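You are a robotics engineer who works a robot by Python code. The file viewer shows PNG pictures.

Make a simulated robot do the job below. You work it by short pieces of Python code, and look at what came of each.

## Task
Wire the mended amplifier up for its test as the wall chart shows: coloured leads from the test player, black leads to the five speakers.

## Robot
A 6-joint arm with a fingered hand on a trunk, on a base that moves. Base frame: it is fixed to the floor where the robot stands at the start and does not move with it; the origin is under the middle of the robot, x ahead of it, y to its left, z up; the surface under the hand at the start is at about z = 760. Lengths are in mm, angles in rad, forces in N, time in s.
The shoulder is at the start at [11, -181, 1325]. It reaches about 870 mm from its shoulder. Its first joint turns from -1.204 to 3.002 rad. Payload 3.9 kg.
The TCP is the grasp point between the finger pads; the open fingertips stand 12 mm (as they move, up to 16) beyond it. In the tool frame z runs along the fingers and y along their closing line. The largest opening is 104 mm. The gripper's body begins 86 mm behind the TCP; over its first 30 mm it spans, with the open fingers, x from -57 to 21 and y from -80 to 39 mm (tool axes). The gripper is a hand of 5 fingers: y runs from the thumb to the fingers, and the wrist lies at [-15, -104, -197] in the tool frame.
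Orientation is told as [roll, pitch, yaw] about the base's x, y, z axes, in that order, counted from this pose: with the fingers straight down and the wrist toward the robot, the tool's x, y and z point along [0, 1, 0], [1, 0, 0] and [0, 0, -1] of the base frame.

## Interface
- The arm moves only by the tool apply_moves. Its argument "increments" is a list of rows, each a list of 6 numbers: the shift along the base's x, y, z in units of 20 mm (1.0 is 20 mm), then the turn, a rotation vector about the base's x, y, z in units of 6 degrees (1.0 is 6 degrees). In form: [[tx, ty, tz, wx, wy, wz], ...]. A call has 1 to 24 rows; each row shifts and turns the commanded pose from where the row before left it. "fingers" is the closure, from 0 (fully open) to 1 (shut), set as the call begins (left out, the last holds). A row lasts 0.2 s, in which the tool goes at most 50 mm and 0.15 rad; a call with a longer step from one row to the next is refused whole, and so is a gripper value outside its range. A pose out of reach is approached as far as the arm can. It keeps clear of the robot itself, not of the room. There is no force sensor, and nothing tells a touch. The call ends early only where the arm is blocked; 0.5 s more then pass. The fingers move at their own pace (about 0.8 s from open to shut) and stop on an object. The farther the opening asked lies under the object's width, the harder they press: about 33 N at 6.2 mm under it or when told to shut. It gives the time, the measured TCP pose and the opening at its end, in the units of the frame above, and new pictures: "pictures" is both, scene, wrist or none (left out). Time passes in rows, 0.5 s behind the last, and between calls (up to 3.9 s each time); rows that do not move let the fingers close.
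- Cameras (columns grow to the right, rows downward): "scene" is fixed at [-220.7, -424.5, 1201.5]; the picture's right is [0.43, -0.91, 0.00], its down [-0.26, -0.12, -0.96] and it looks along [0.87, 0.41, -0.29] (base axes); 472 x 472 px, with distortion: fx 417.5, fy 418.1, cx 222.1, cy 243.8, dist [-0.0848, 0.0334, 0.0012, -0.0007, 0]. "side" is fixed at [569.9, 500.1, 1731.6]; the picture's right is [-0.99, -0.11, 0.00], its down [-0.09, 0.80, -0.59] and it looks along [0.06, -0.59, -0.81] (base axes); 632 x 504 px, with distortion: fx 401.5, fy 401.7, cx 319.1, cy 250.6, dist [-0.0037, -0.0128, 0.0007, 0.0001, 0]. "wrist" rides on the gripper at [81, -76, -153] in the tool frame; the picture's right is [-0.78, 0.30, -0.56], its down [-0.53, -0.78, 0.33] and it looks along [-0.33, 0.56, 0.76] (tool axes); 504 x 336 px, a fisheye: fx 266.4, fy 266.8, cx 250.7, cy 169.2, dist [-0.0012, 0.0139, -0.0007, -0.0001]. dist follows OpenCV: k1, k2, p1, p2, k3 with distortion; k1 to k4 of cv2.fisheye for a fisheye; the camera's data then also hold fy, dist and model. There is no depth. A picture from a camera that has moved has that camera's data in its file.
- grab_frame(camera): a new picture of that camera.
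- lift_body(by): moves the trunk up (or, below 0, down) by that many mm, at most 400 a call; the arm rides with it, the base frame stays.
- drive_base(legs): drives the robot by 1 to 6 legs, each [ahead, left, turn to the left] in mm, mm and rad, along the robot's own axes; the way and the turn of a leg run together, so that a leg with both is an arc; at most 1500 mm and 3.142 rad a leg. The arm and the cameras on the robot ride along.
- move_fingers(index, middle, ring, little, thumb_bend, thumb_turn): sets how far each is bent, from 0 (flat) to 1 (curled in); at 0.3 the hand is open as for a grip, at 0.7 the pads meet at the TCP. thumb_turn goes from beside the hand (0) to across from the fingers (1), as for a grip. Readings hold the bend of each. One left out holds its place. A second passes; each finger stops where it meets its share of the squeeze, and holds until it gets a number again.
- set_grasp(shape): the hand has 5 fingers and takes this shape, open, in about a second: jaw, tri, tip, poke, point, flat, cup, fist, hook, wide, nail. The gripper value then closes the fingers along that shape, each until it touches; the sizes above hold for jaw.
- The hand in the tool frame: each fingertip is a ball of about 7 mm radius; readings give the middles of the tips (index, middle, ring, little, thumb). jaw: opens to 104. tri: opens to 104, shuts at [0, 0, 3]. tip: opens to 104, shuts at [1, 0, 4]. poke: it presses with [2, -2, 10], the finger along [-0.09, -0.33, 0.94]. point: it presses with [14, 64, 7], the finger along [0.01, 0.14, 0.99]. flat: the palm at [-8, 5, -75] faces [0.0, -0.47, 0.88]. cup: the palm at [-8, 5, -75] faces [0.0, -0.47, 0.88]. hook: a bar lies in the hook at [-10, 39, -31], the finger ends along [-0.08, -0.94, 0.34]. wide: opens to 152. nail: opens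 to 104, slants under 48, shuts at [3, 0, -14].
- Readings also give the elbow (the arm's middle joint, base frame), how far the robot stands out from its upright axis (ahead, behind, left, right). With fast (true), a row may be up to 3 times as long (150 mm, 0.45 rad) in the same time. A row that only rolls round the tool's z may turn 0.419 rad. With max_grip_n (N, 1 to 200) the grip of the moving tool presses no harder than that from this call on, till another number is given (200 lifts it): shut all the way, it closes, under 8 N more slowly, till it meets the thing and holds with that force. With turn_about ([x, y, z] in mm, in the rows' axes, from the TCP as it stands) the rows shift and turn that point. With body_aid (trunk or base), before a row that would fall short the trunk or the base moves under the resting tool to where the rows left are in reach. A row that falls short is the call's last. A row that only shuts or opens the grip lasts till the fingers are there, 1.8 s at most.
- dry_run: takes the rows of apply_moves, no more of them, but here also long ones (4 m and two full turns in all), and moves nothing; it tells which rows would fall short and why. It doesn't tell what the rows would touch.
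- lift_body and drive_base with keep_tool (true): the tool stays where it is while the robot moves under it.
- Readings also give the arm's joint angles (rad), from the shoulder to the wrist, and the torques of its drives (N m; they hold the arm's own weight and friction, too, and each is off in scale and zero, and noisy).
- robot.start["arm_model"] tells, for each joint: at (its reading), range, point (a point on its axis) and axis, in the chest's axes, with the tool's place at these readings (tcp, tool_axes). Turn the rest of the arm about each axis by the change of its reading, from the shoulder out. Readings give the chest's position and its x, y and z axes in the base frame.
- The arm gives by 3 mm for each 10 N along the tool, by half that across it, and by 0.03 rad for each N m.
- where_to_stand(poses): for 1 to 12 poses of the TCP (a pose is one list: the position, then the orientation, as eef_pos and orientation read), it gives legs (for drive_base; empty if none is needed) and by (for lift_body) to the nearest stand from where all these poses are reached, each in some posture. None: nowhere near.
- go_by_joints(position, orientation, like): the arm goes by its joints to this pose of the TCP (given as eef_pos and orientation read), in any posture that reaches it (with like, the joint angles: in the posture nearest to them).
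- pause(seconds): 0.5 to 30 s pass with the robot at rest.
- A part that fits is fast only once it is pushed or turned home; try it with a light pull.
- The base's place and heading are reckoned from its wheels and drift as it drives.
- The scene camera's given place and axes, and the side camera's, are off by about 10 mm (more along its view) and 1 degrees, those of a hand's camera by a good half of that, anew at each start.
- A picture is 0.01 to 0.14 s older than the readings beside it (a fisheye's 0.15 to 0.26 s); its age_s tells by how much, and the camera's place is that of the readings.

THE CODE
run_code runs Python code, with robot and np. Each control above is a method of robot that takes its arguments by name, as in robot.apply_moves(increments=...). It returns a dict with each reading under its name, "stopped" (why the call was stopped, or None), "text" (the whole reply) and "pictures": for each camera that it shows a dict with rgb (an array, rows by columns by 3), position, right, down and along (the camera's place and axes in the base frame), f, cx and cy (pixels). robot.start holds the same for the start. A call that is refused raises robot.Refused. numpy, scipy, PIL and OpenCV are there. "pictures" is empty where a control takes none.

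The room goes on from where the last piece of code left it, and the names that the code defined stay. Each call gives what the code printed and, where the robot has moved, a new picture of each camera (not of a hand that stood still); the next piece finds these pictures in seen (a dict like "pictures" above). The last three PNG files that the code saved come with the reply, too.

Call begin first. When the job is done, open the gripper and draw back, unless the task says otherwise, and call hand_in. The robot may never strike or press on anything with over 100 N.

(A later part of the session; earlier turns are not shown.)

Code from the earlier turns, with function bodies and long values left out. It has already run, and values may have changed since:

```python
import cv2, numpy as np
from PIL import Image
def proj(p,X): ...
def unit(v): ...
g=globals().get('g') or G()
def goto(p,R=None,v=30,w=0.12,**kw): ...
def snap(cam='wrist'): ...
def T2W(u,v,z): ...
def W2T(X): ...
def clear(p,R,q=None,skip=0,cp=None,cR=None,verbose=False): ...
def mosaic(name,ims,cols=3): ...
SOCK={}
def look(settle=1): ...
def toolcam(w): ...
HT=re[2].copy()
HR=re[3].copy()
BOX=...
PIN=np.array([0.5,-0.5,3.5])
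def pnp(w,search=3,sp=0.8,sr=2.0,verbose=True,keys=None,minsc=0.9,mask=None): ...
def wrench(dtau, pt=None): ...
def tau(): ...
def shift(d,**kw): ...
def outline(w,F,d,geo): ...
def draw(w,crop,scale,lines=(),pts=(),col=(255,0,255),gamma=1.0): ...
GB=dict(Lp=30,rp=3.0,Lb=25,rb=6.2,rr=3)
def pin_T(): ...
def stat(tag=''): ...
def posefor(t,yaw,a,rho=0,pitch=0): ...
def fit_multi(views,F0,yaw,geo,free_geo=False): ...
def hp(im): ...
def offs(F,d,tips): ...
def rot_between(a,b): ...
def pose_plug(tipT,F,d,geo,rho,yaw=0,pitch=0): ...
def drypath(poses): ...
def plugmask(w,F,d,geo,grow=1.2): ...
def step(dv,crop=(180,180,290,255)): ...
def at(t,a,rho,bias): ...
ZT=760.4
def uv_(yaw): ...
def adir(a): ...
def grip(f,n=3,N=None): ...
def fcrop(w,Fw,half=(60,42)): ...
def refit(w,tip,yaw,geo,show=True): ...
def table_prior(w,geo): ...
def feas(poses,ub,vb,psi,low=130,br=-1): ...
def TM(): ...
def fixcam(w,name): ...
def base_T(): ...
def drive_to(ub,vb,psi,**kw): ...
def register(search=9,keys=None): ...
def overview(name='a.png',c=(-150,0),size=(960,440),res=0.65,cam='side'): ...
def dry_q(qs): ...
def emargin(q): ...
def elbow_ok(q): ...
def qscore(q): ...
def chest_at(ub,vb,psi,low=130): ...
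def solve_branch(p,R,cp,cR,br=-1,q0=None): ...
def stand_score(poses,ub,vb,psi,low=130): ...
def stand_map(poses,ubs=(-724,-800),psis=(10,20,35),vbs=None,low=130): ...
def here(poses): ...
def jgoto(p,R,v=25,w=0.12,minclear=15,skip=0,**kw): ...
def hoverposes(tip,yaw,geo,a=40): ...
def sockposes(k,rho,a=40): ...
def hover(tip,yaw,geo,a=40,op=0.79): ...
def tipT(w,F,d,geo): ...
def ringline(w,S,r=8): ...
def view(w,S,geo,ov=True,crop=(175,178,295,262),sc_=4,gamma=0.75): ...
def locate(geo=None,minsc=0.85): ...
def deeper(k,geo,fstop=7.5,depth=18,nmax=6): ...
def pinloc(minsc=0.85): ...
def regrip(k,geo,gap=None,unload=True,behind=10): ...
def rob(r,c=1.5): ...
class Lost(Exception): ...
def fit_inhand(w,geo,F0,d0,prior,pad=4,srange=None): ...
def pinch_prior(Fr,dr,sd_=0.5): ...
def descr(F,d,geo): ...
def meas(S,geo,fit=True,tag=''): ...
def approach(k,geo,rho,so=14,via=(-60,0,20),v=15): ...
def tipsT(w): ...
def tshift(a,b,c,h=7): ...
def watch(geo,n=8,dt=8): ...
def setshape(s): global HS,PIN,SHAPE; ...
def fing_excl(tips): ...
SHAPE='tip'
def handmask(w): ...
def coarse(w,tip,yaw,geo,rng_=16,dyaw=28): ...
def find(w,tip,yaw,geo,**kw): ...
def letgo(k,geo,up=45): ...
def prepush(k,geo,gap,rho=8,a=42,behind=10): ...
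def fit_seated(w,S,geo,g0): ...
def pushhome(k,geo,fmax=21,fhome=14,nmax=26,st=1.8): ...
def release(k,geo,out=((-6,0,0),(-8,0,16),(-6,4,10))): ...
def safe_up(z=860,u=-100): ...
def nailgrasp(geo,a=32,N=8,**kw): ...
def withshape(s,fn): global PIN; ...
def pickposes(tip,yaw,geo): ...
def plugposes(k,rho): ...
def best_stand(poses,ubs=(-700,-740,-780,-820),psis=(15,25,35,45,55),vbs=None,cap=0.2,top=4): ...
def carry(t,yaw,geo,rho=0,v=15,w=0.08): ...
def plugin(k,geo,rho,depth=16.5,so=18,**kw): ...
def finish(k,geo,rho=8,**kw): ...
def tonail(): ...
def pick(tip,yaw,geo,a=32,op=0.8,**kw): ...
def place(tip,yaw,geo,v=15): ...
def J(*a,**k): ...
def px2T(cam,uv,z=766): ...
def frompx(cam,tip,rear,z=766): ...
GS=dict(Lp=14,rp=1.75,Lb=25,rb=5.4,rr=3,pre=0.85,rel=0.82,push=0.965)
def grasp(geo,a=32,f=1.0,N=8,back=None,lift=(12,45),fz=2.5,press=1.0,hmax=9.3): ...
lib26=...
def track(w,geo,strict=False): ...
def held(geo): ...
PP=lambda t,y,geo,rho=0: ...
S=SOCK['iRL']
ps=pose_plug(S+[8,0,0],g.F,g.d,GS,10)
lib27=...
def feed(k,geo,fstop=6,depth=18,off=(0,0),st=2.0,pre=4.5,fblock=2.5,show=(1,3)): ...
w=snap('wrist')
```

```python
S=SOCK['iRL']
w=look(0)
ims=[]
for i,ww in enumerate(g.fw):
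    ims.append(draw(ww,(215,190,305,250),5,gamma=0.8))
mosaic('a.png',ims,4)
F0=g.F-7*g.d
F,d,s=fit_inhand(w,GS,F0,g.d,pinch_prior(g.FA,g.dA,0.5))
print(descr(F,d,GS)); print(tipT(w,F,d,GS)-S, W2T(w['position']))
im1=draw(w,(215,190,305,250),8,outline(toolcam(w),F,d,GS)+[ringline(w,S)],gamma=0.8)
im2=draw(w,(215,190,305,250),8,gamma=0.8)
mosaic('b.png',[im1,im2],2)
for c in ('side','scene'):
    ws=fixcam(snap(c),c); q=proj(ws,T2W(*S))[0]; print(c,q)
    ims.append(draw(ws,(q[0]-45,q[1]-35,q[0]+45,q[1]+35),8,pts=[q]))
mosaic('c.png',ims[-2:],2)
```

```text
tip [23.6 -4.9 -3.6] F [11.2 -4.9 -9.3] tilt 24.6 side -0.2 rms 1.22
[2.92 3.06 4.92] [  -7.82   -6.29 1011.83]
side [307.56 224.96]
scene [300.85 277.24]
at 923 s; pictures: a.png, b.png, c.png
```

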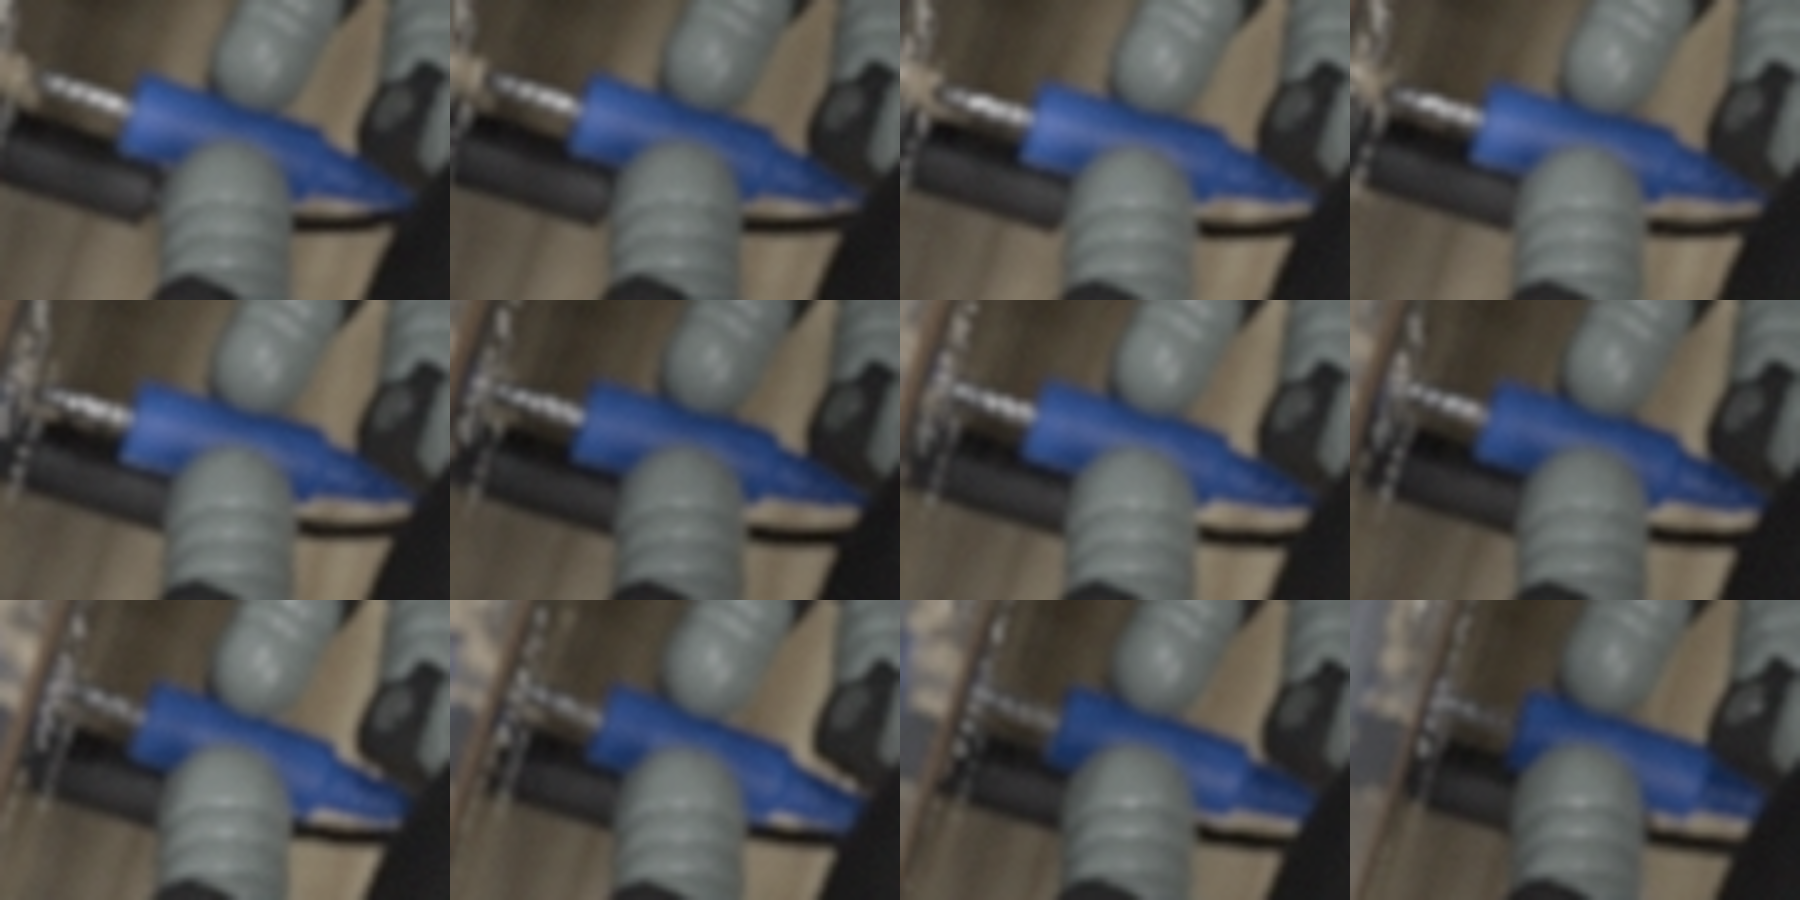

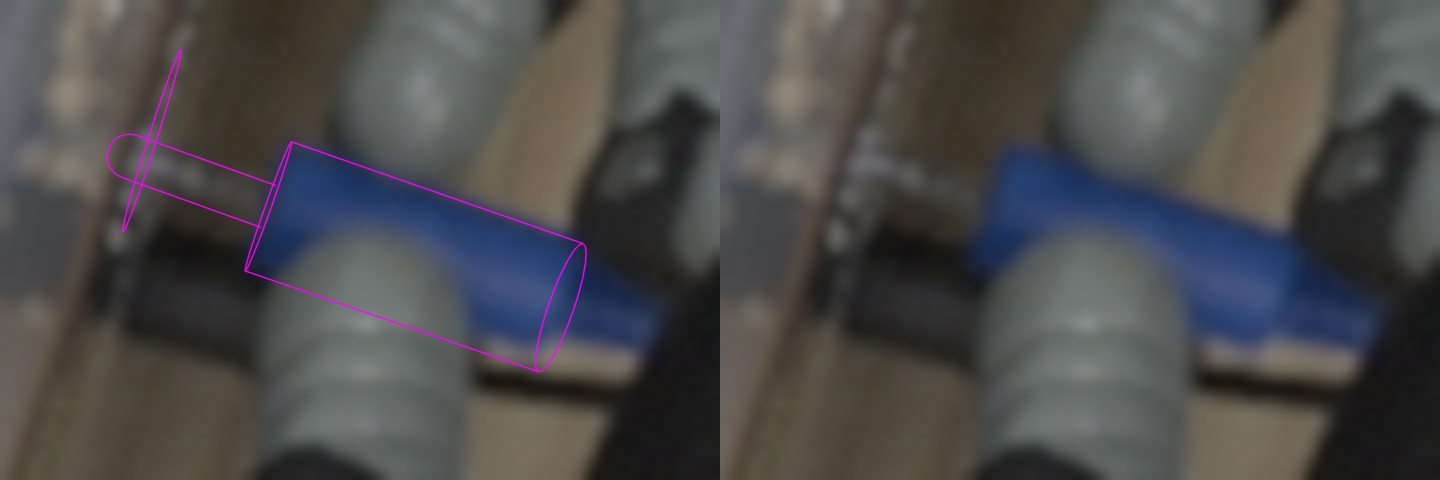

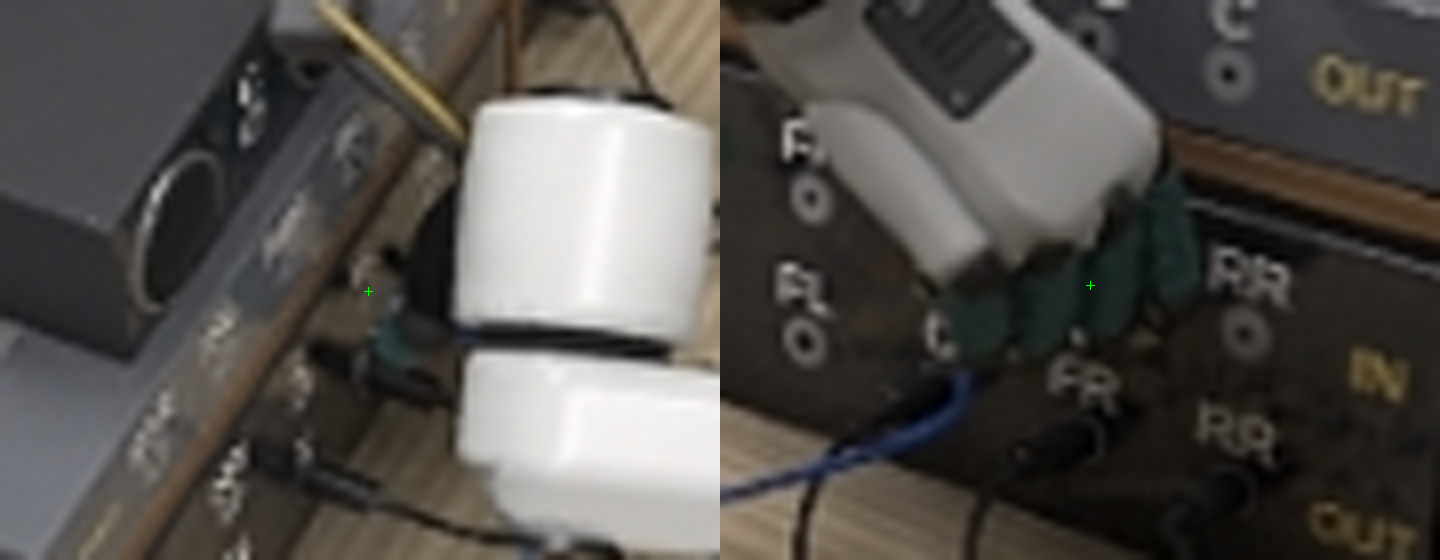

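```python
print('pin',pin_T()-S,g.bias)
Fp,dp=g.F.copy(),g.d.copy()
for i,ww in enumerate(g.fw):
    tc=toolcam(ww)
    F,d,s=fit_inhand(ww,GS,Fp,dp,pinch_prior(g.FA,g.dA,0.3),srange=(-27,6))
    Fp,dp=F,d
    t=ww['tips']
    print(i,'pin',(W2T(ww['p']+ww['R']@PIN)-S).round(1),descr(F,d,GS),'rel',(tipT(ww,F,d,GS)-S).round(1),t[0],t[4])
# tilt profile for first and last frame
for ww,F0,d0 in ((g.fw[0],g.F,g.d),(g.fw[-1],Fp,dp),(g.wtab,g.FA,g.dA)):
    out=[]
    for tl in (10,16,22,28,34,40,46,52,58):
        s0=(F0-PIN)@d0; C0=F0-s0*d0; v=unit(C0-HT); n=unit(np.cross(v,d0))
        dd=np.array([np.cos(np.radians(tl)),0,np.sin(np.radians(tl))]); dd[1]=-(n[0]*dd[0]+n[2]*dd[2])/n[1]; dd=unit(dd)
        pr=lambda F,d:np.array([((F-s0*d)-C0)@v/1.5,(np.degrees(np.arctan2(d[2],d[0]))-tl)/0.05])
        F,d,s=fit_inhand(ww,GS,C0+s0*dd,dd,pr,srange=(-27,6)); out.append('%d:%.3f(%.1f)'%(tl,s.rms,((F-s0*d)-C0)@v))
    print(' '.join(out))
```

```text
pin [-20.77  -0.87   4.39] [ 0.14 -1.15 -0.34]
0 pin [-33.9  -2.3   3.1] tip [27.9 -4.   0. ] F [15.5 -3.8 -5.9] tilt 25.6 side -0.7 rms 1.49 rel [-4.8  0.8  2.1] [  4.8   8.8 -12.6] [  3.  -11.3 -14.7]
1 pin [-32.5  -2.1   2.6] tip [27.9 -4.   0. ] F [15.5 -3.8 -5.9] tilt 25.5 side -0.7 rms 1.38 rel [-3.4  1.   1.6] [  3.2   9.1 -12.8] [  3.  -11.3 -14.7]
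2 pin [-31.4  -2.2   3.3] tip [26.5 -4.8  1.3] F [14.5 -4.4 -5.3] tilt 28.6 side -1.5 rms 1.30 rel [-2.9  2.   0.7] [  3.2   9.1 -12.8] [  3.  -11.3 -14.7]
3 pin [-30.7  -2.6   3.9] tip [26.8 -4.9  0.7] F [14.7 -4.6 -5.7] tilt 27.9 side -1.3 rms 1.30 rel [-2.2  1.6  2. ] [  3.2   9.1 -12.8] [  3.  -11.3 -14.7]
4 pin [-29.1  -1.    3.7] tip [26.8 -4.8  0.8] F [14.7 -4.6 -5.6] tilt 27.7 side -1.0 rms 1.23 rel [-0.6  3.2  1.8] [  4.2   8.9 -13.1] [  3.  -11.3 -14.7]
5 pin [-27.8  -2.8   2.7] tip [26.9 -4.8  0.5] F [14.8 -4.4 -5.8] tilt 27.8 side -1.4 rms 1.18 rel [0.7 1.2 0.9] [  4.2   8.9 -13.1] [  2.3 -12.6 -15.4]
6 pin [-27.1  -2.7   4.4] tip [26.5 -4.3  0.8] F [14.5 -4.2 -5.8] tilt 28.5 side -0.3 rms 1.27 rel [1.1 1.  2.1] [  4.2   8.9 -13.1] [  2.3 -12.6 -15.4]
7 pin [-26.2  -2.9   4.6] tip [26.2 -4.1  0.4] F [14.2 -4.1 -6.1] tilt 28.4 side 0.2 rms 1.18 rel [1.6 0.6 2.5] [  4.2   9.  -14.3] [  2.3 -12.6 -15.4]
8 pin [-24.4  -1.9   3.2] tip [26.  -3.5 -0.6] F [13.7 -4.1 -6.6] tilt 26.2 side 2.7 rms 1.10 rel [2.7 0.8 1.8] [  3.7   7.7 -14.1] [  2.2 -11.5 -14.7]
9 pin [-22.6  -1.7   2.7] tip [25.8 -4.2 -2.8] F [13.2 -4.6 -8.2] tilt 23.1 side 1.6 rms 0.95 rel [3.3 1.4 3.3] [  3.6   8.7 -14. ] [  2.2 -11.5 -14.7]
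10 pin [-22.4  -2.8   3.7] tip [25.  -4.6 -3.7] F [12.4 -4.8 -9. ] tilt 23.2 side 0.9 rms 0.82 rel [2.5 0.7 4.9] [  3.6   8.7 -14. ] [  2.2 -11.5 -14.7]
11 pin [-20.6  -2.    4. ] tip [23.6 -5.  -3.6] F [11.2 -5.  -9.3] tilt 24.9 side -0.2 rms 0.76 rel [3.1 2.  4.6] [  3.6   8.7 -14. ] [  2.2 -11.5 -14.7]
10:2.273(7.9) 16:1.738(5.2) 22:1.448(5.5) 28:1.462(4.7) 34:1.629(3.7) 40:1.796(5.4) 46:1.996(2.2) 52:2.208(0.8) 58:2.385(2.2)
10:1.594(5.7) 16:1.090(3.0) 22:0.779(-0.6) 28:0.825(1.3) 34:0.898(0.2) 40:1.005(-0.7) 46:1.126(0.6) 52:1.233(-1.4) 58:1.355(1.5)
10:3.102(7.0) 16:2.384(4.8) 22:1.856(2.0) 28:1.612(-0.4) 34:1.563(0.7) 40:1.596(1.9) 46:1.723(-1.4) 52:1.872(0.0) 58:2.219(0.9)
at 923 s; pictures: none, as the robot has not moved
```

```python
def plugtrack(w,geo,F,d,FA=None,dA=None,sd=0.05):
    FA=g.FA if FA is None else FA; dA=g.dA if dA is None else dA
    return fit_inhand(w,geo,F,d,pinch_prior(FA,dA,sd),srange=(-geo['Lb']-2,6))
ims=[];t0=tau()
def step(dd,tag=''):
    global Fp,dp
    shift(dd); w=look(0); Fp,dp,s=plugtrack(w,GS,Fp,dp)
    print(tag,'pin',(pin_T()-S).round(1),descr(Fp,dp,GS),'rel',(tipT(w,Fp,dp,GS)-S).round(1),'F',wrench(tau()-t0).round(1),w['tips'][0],w['tips'][4])
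    ims.append(draw(w,(215,190,305,250),5,gamma=0.8))
for i in range(3): step((0,0.2,-1.2))
step((1.5,0,0))
mosaic('a.png',ims,2)
```

```text
pin [-21.2  -0.9   4. ] tip [24.1 -4.6 -4.6] F [11.4 -4.9 -9.8] tilt 22.1 side 1.4 rms 0.78 rel [2.4 2.5 5.6] F [ 1.3 -1.   0.4] [  3.6   8.7 -14. ] [  2.2 -11.5 -14.7]
 pin [-21.   -0.8   2.7] tip [23.9 -4.2 -4.2] F [11.4 -4.5 -9.7] tilt 23.4 side 1.2 rms 0.82 rel [2.6 2.3 3.8] F [0.9 0.1 1.8] [  3.6   8.7 -14. ] [  2.2 -11.5 -14.7]
 pin [-21.1  -0.2   0.9] tip [24.3 -4.1 -4.8] F [11.5 -4.6 -9.9] tilt 21.7 side 2.1 rms 0.82 rel [2.6 2.6 2.6] F [ 1.6 -0.1  2.3] [  3.6   8.7 -14. ] [  2.2 -11.5 -14.7]
 pin [-20.7  -0.2   0.8] tip [24.4 -4.6 -5.7] F [ 11.5  -4.6 -10.5] tilt 20.6 side 0.1 rms 0.93 rel [2.7 3.  3.4] F [-1.1  0.3  1.4] [  3.6   8.7 -14. ] [  2.2 -11.5 -14.7]
at 926 s; pictures: scene, wrist, side, a.png
```

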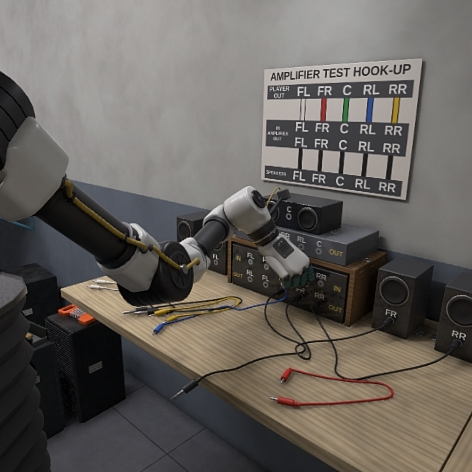

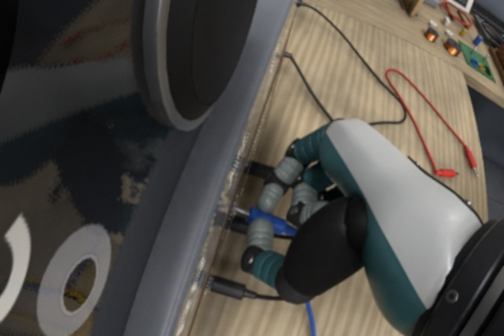

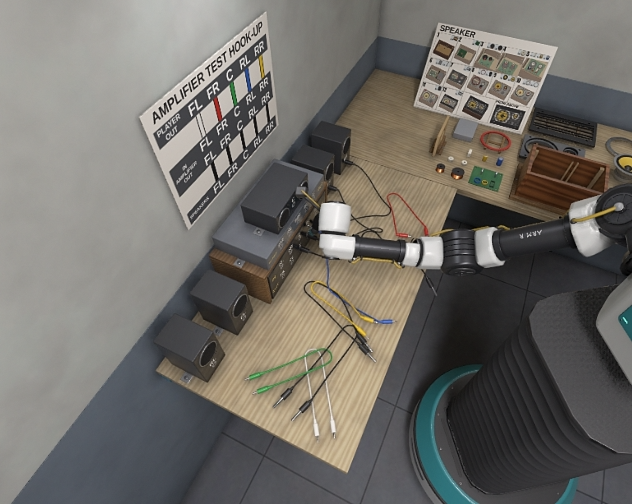

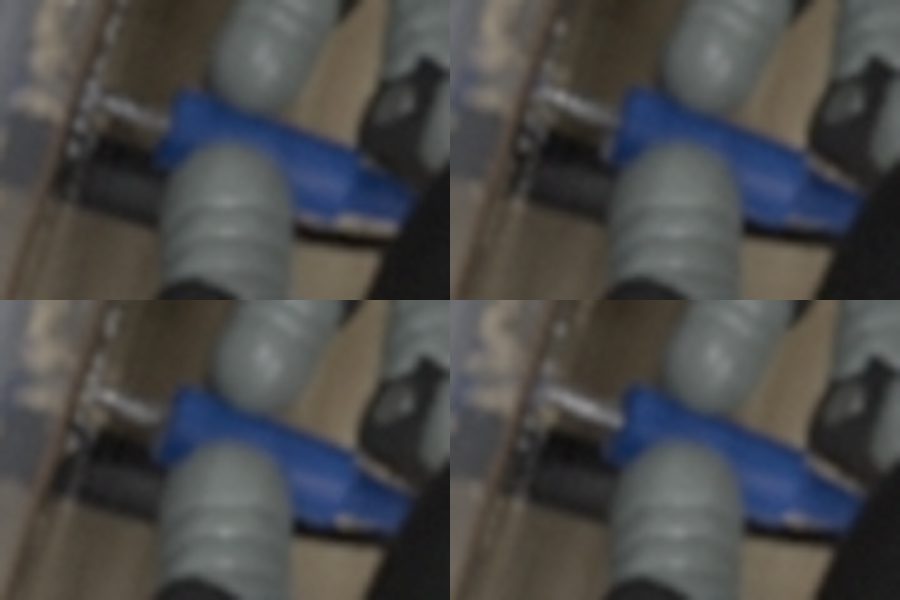

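```python
ims=[];t0=tau()
step((-3,0,0)); step((-4,0,0)); 
shift((-12,0,0),n=2); step((-1,0,0)); shift((-20,0,0),n=2); step((-1,0,0))
w=locate(GS); print(w['nr'],g.bias)
ims.append(draw(g.wtab,(215,190,305,250),5,gamma=0.8)); ims.append(draw(g.fw[0],(215,190,305,250),5,gamma=0.8))
mosaic('a.png',ims,3)
Image.fromarray(draw(w,(130,130,330,290),6,gamma=0.75)).save('b.png')
```

```text
pin [-22.7  -0.3   1.7] tip [24.6 -3.9 -5.2] F [ 11.8  -4.4 -10.1] tilt 20.7 side 2.1 rms 0.99 rel [1.2 2.3 3.9] F [ 4.6 -0.7 -0.6] [  3.6   8.7 -14. ] [  3.9 -12.  -15.2]
 pin [-27.5  -1.1   1.2] tip [25.5 -3.6 -5.5] F [12.6 -4.6 -9.9] tilt 18.6 side 4.1 rms 1.05 rel [-3.   1.1  4. ] F [ 2.5 -0.1 -0.9] [  3.6   8.7 -14. ] [  3.9 -12.  -15.2]
 pin [-38.7  -0.3   0.6] tip [24.9 -4.9 -4.5] F [12.1 -4.9 -9.6] tilt 21.8 side 0.0 rms 1.25 rel [-14.4   3.4   2.4] F [ 3.7 -1.  -1.6] [  3.6   8.7 -14. ] [  3.9 -12.  -15.2]
 pin [-61.    0.4  -0.6] tip [23.6 -5.  -2.2] F [11.4 -5.1 -8.4] tilt 26.9 side 0.2 rms 2.08 rel [-36.7   4.6  -1.3] F [ 3.6 -0.3 -1.1] [  3.6   8.7 -14. ] [  3.4 -11.7 -15.8]
6 [ 0.55 -1.73 -0.27]
at 930 s; pictures: scene, wrist, side, a.png, b.png
```

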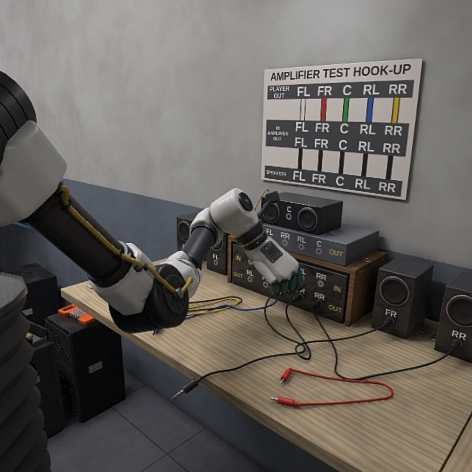

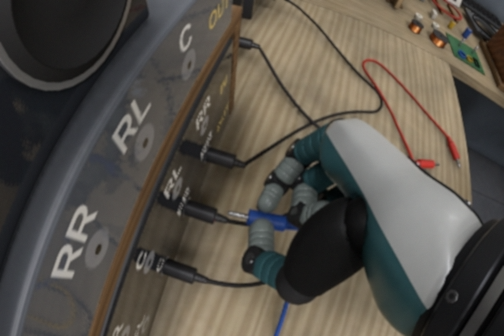

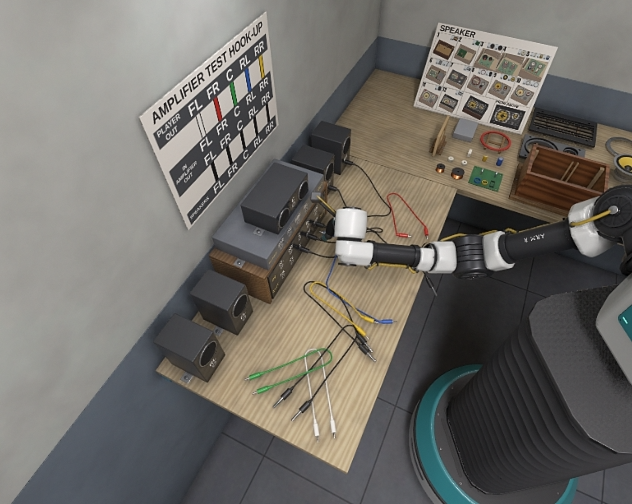

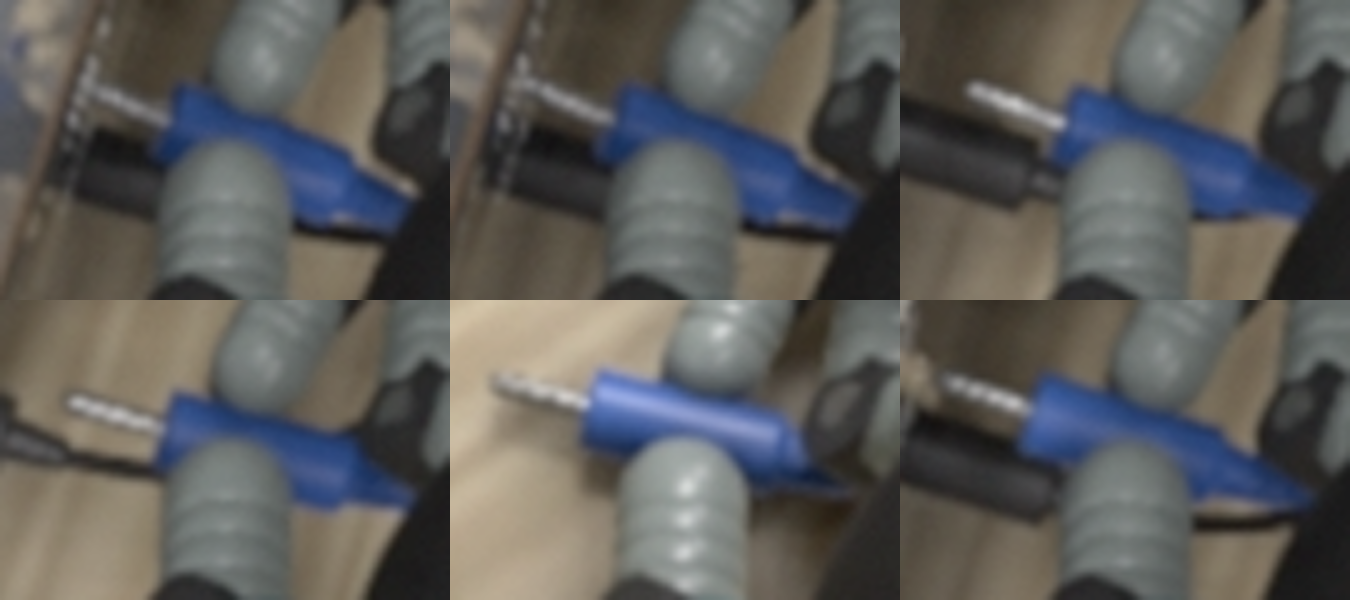

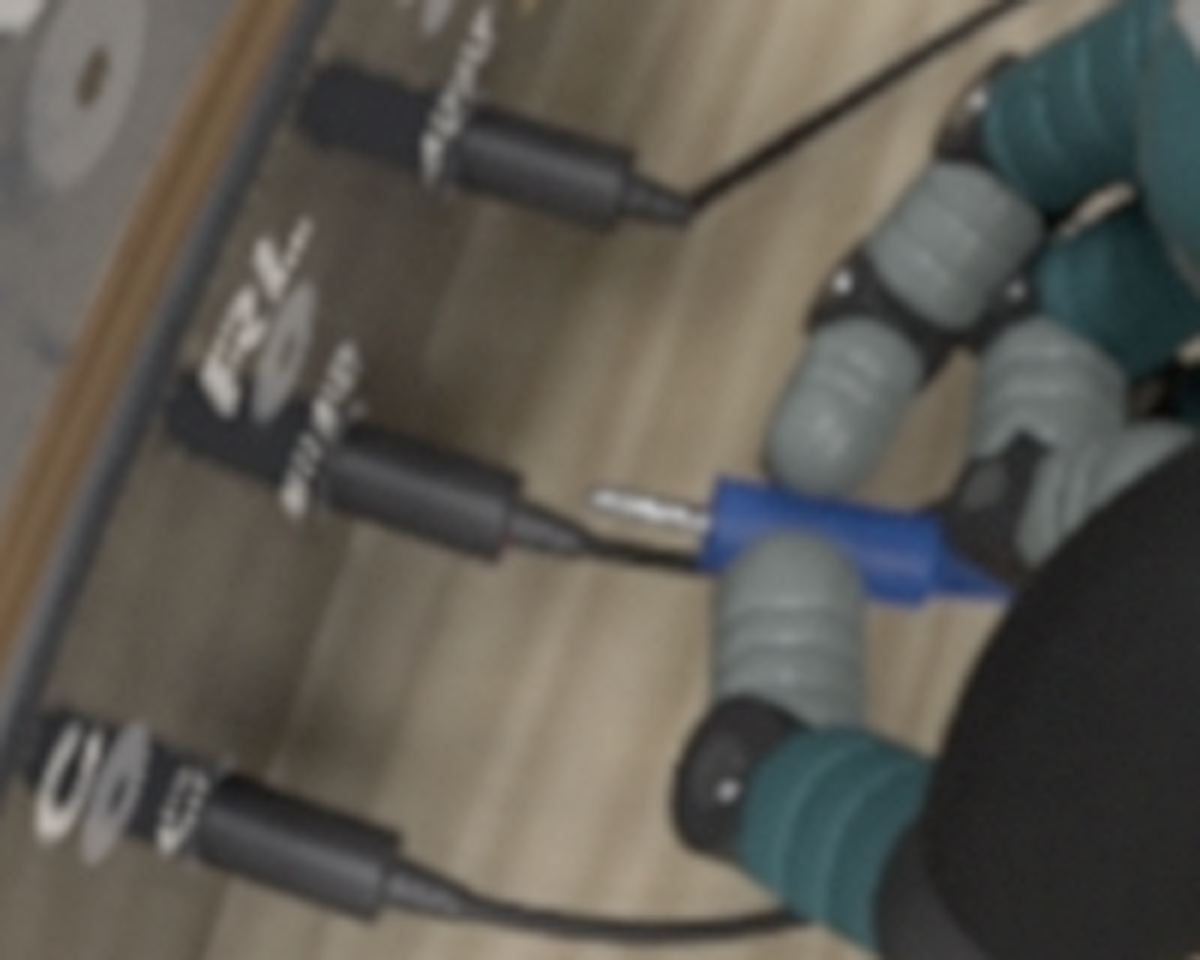

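```python
g.F,g.d,s=plugtrack(look(0),GS,Fp,unit([0.87,-0.08,0.49])); print(descr(g.F,g.d,GS))
g.FA,g.dA=g.F.copy(),g.d.copy()
carry((-150,-10,830),0,GS)
overview('a.png',c=(-200,50),size=(760,440),res=0.6)
Image.fromarray(draw(look(0),(100,60,504,336),3)).save('b.png')
```

```text
tip [23.4 -6.7 -2.9] F [11.1 -6.  -8.9] tilt 25.7 side -2.8 rms 2.12
carry tip [23.8 -6.4 -4.2] F [11.2 -5.4 -9.3] tilt 22.2 side -4.1 rms 0.94
at 933 s; pictures: scene, wrist, side, a.png, b.png
```

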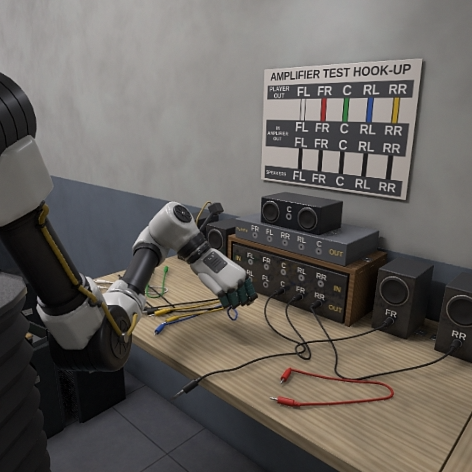

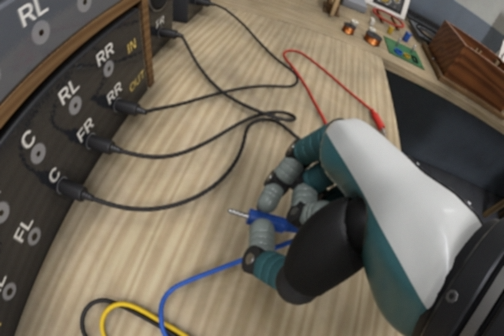

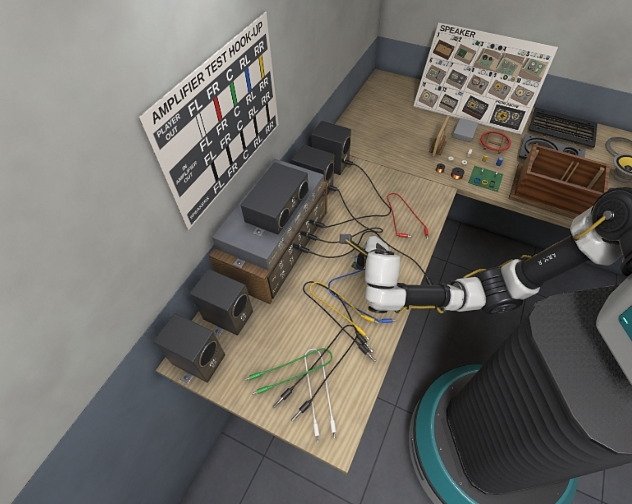

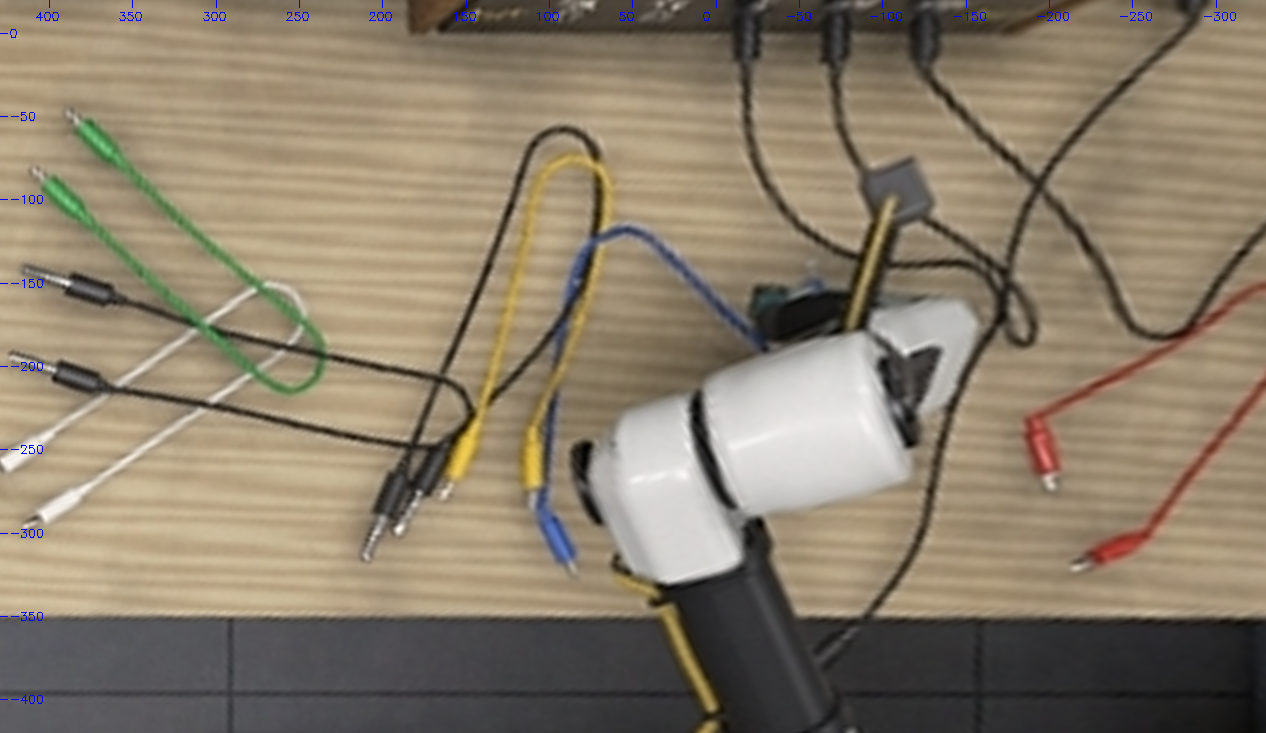

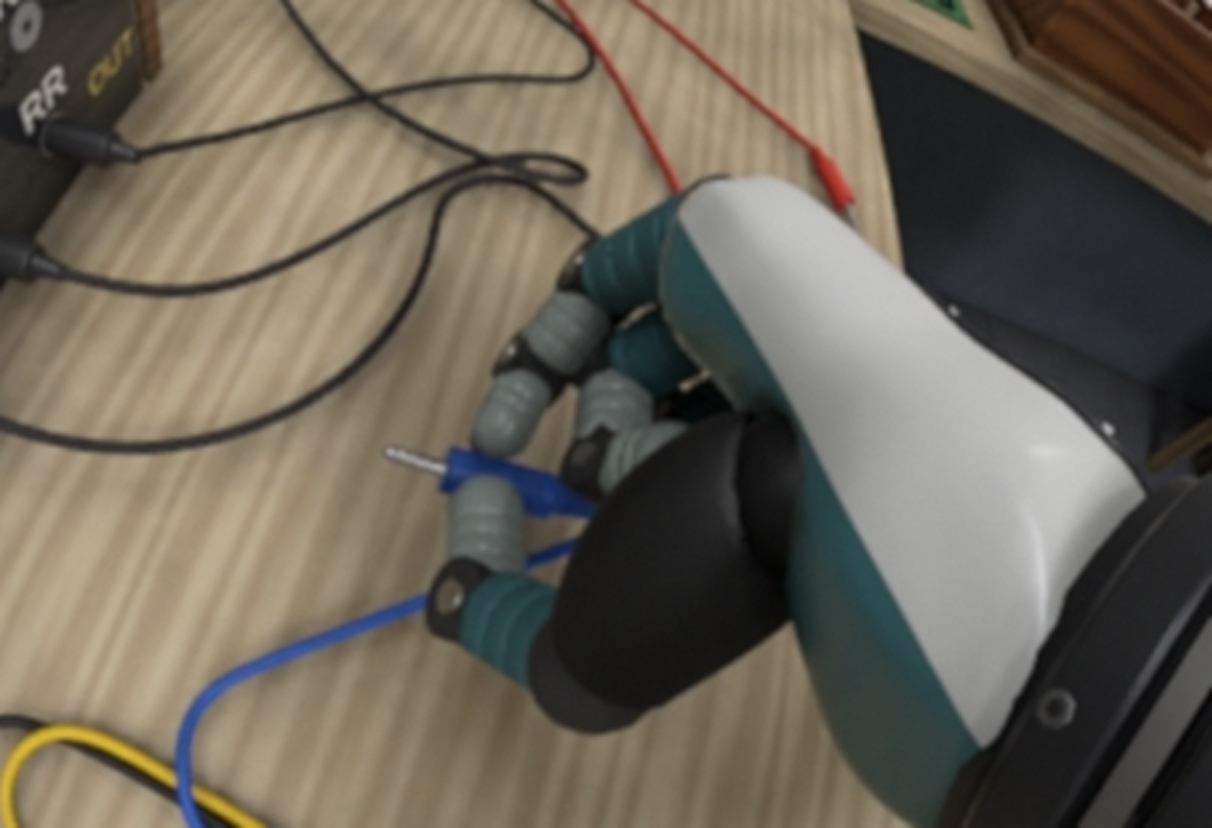

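```python
goto(*posefor((-175,-5,778),0,32),v=10)
ims=[]
def shot(tag):
    w=look(0); F,d,s=plugtrack(w,GS,g.F,g.d,sd=0.5); g.F,g.d=F,d
    print(tag,descr(F,d,GS),w['tips'][0],w['tips'][4],g.r['opening'],g.r['bend']); ims.append(draw(w,(210,185,310,255),5,gamma=0.8)); return w
shot('8N')
for N in (15,25,33):
    grip(1.0,6,N); shot('%dN'%N)
grip(1.0,20); shot('wait')
grip(1.0,20); shot('wait')
mosaic('a.png',ims,3)
```

```text
8N tip [23.3 -6.7 -0.4] F [11.4 -5.8 -7.1] tilt 29.4 side -3.7 rms 3.29 [  3.4   8.7 -14.4] [  3.3 -12.  -15.2] 5.9 [0.75, 0.98, 1.0, 1.0, 0.5, 1.0]
15N tip [22.5 -9.1 -0. ] F [10.8 -7.6 -7.1] tilt 31.4 side -5.9 rms 4.90 [  4.4   8.7 -12.9] [  3.3 -12.  -15.2] 3.7 [0.75, 1.0, 1.0, 1.0, 0.5, 1.0]
25N tip [22.8 -8.1 -0.7] F [11.  -7.3 -7.5] tilt 29.9 side -3.3 rms 4.85 [  4.4   8.7 -12.9] [  2.5 -12.3 -14.2] 2.9 [0.75, 1.0, 1.0, 1.0, 0.5, 1.0]
33N tip [23.2 -5.3 -0.2] F [10.7 -6.8 -5.9] tilt 24.3 side 6.1 rms 5.73 [  5.1   6.6 -13. ] [  2.3 -11.  -13.7] 1.7 [0.75, 1.0, 1.0, 1.0, 0.5, 1.0]
wait tip [23.1 -5.9 -0.2] F [10.7 -6.8 -6.1] tilt 25.3 side 3.7 rms 5.64 [  5.1   6.6 -13. ] [  2.3 -11.  -13.7] 1.7 [0.75, 1.0, 1.0, 1.0, 0.5, 1.0]
wait tip [23.3 -5.7 -0.6] F [10.9 -7.  -6.3] tilt 24.5 side 5.3 rms 5.99 [  5.1   6.6 -13. ] [  2.3 -11.  -13.7] 1.7 [0.75, 1.0, 1.0, 1.0, 0.5, 1.0]
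at 947 s; pictures: scene, wrist, side, a.png
```

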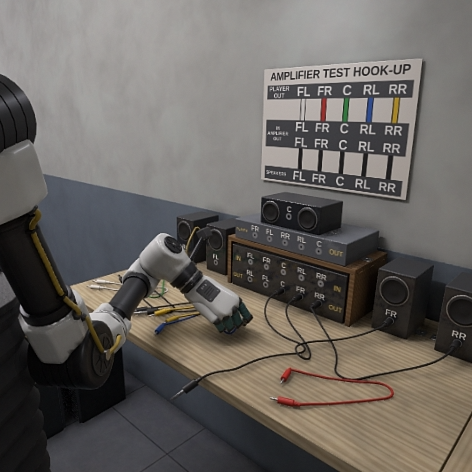

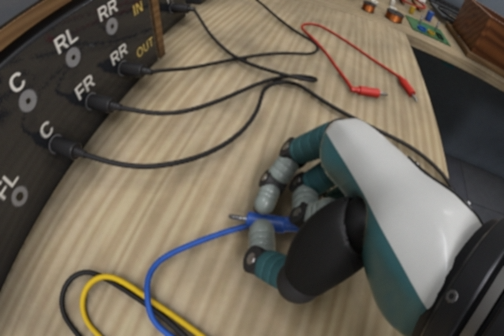

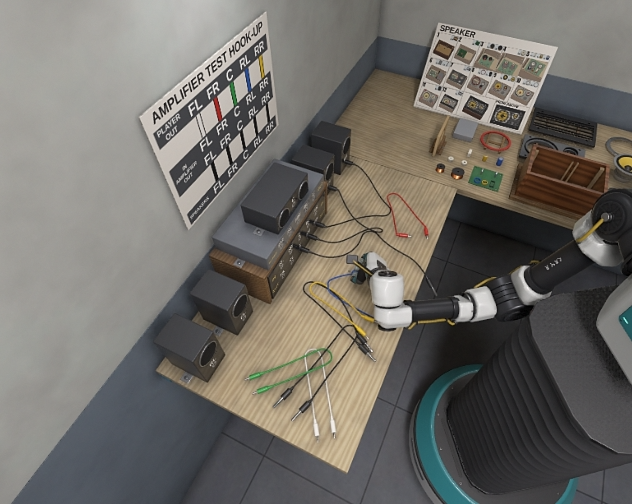

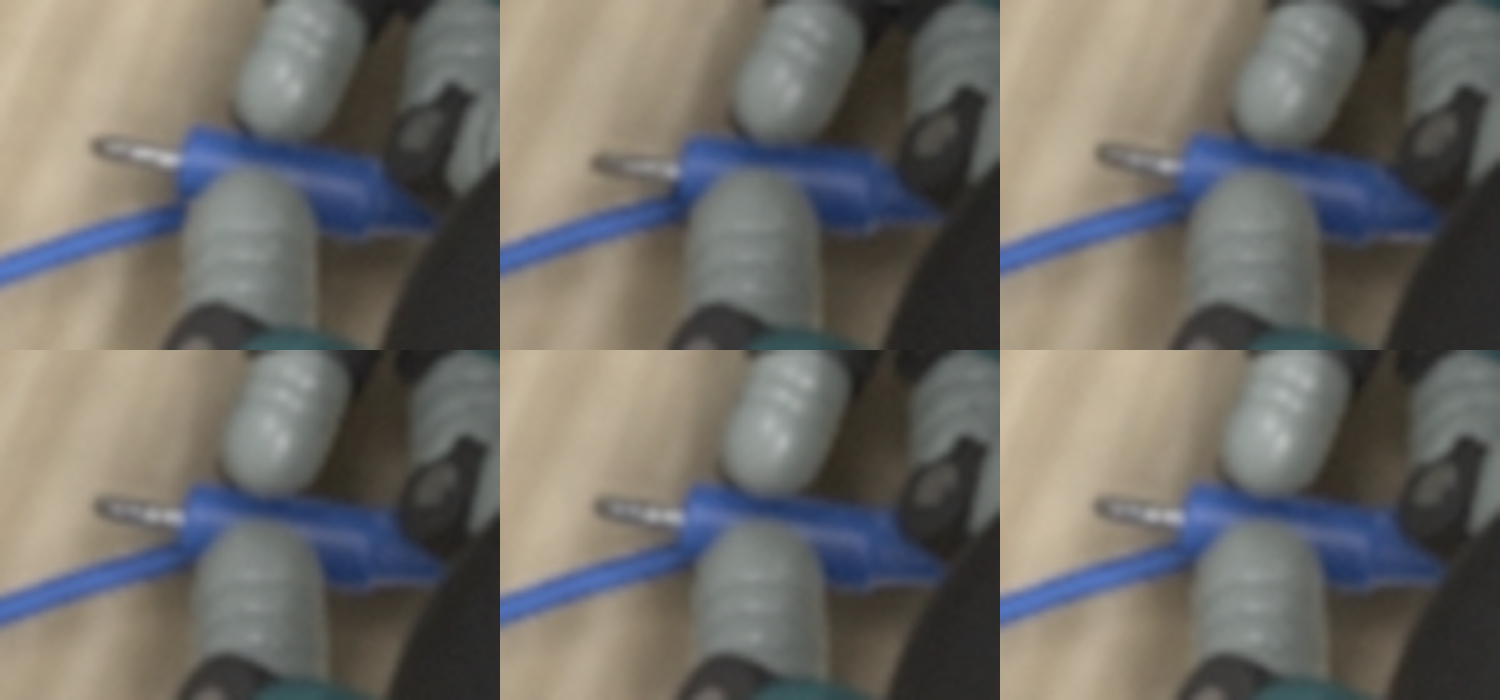

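```python
grip(1.0,3,25)
for y in (-30,-50,-70,-90):
    ps=[posefor((-175,-25,z),y,32) for z in (800,768)]
    q=solve_branch(*ps[1],g.cp,g.cR,q0=g.q)
    print(y,here(ps),clear(*ps[1],q,skip=16) if q is not None else None)
```

```text
-30 [-0.02, 0.06] (30.2, 'table', 16)
-50 [None, None] None
-70 [None, None] None
-90 [None, None] None
at 948 s; pictures: scene, wrist, side
```

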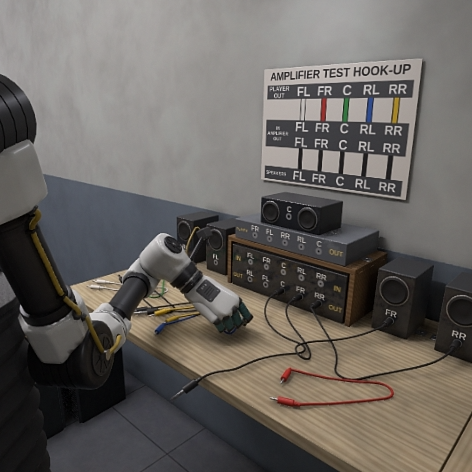

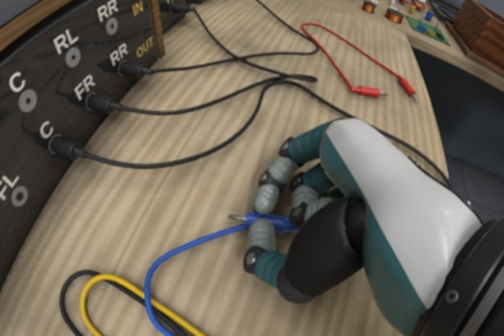

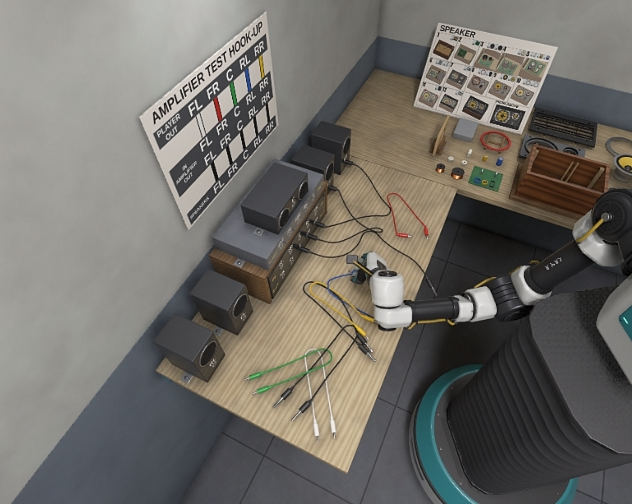

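```python
goto(*posefor((-175,-5,795),0,32),v=10)
goto(*posefor((-168,-62,795),-10,32),v=10)
goto(*posefor((-168,-62,776),-10,32),v=8)
Image.fromarray(draw(look(0),(100,100,400,336),4)).save('b.png')
```

```text
at 952 s; pictures: scene, wrist, side, b.png
```

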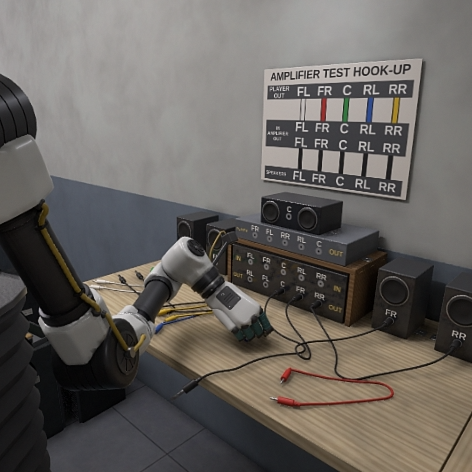

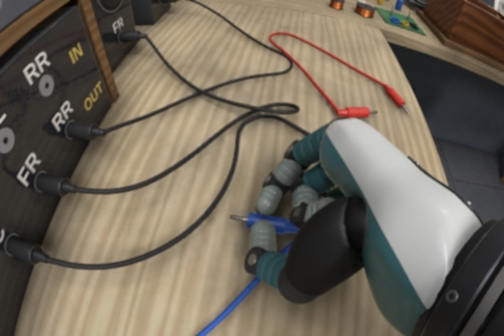

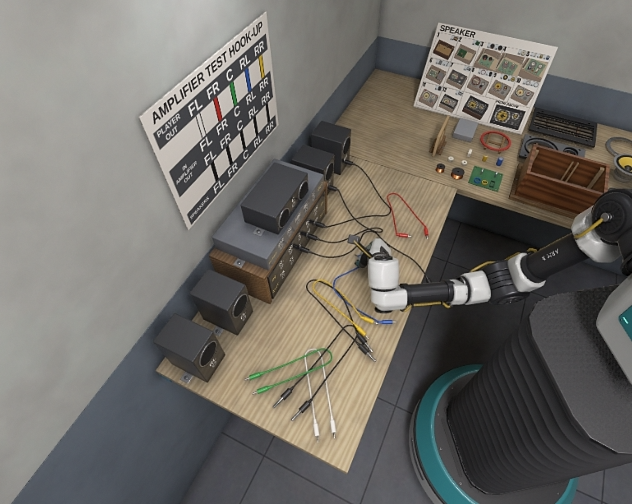

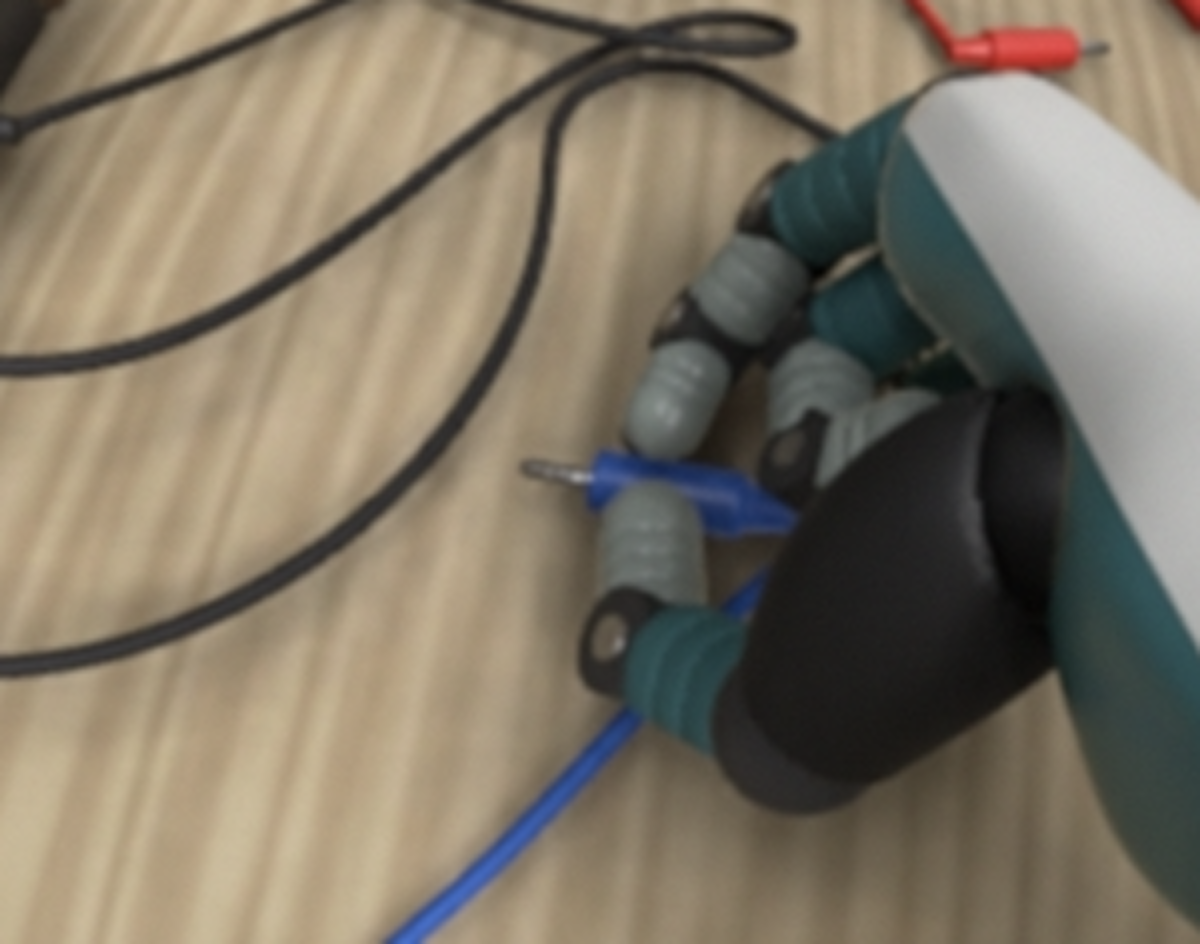

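```python
ims=[]
def pic(): 
    w=look(0); ims.append(draw(w,(205,180,315,257),4,gamma=0.8)); return w
grip(1.0,3,8); pic()
t1=tau()
for k in range(12):
    shift((0,0,-(2.0 if pin_T()[2]>773 else 1.0))); Fz=wrench(tau()-t1)
    if Fz[2]>3: break
wp=pnp(pic(),verbose=False); print(W2T(wp['p']+wp['R']@PIN)[2]-ZT,wp['nr'],Fz)
grip(0.92,3,8); pic(); print(g.r['fingertips'][0],g.r['fingertips'][4],g.r['opening'])
grip(0.87,3,8); pic(); print(g.r['fingertips'][0],g.r['fingertips'][4],g.r['opening'])
grip(0.85,3,8); w=pic(); print(g.r['fingertips'][0],g.r['fingertips'][4],g.r['opening'])
mosaic('a.png',ims)
```

```text
13.860652693007069 1 [-0.37  0.19  3.06]
[3.3, 11.9, -13.3] [1.6, -12.9, -14.8] 9.3
[3.0, 14.0, -13.9] [2.9, -14.5, -15.5] 13.5
[3.0, 14.6, -11.8] [2.9, -14.5, -15.5] 15.2
at 959 s; pictures: scene, wrist, side, a.png
```

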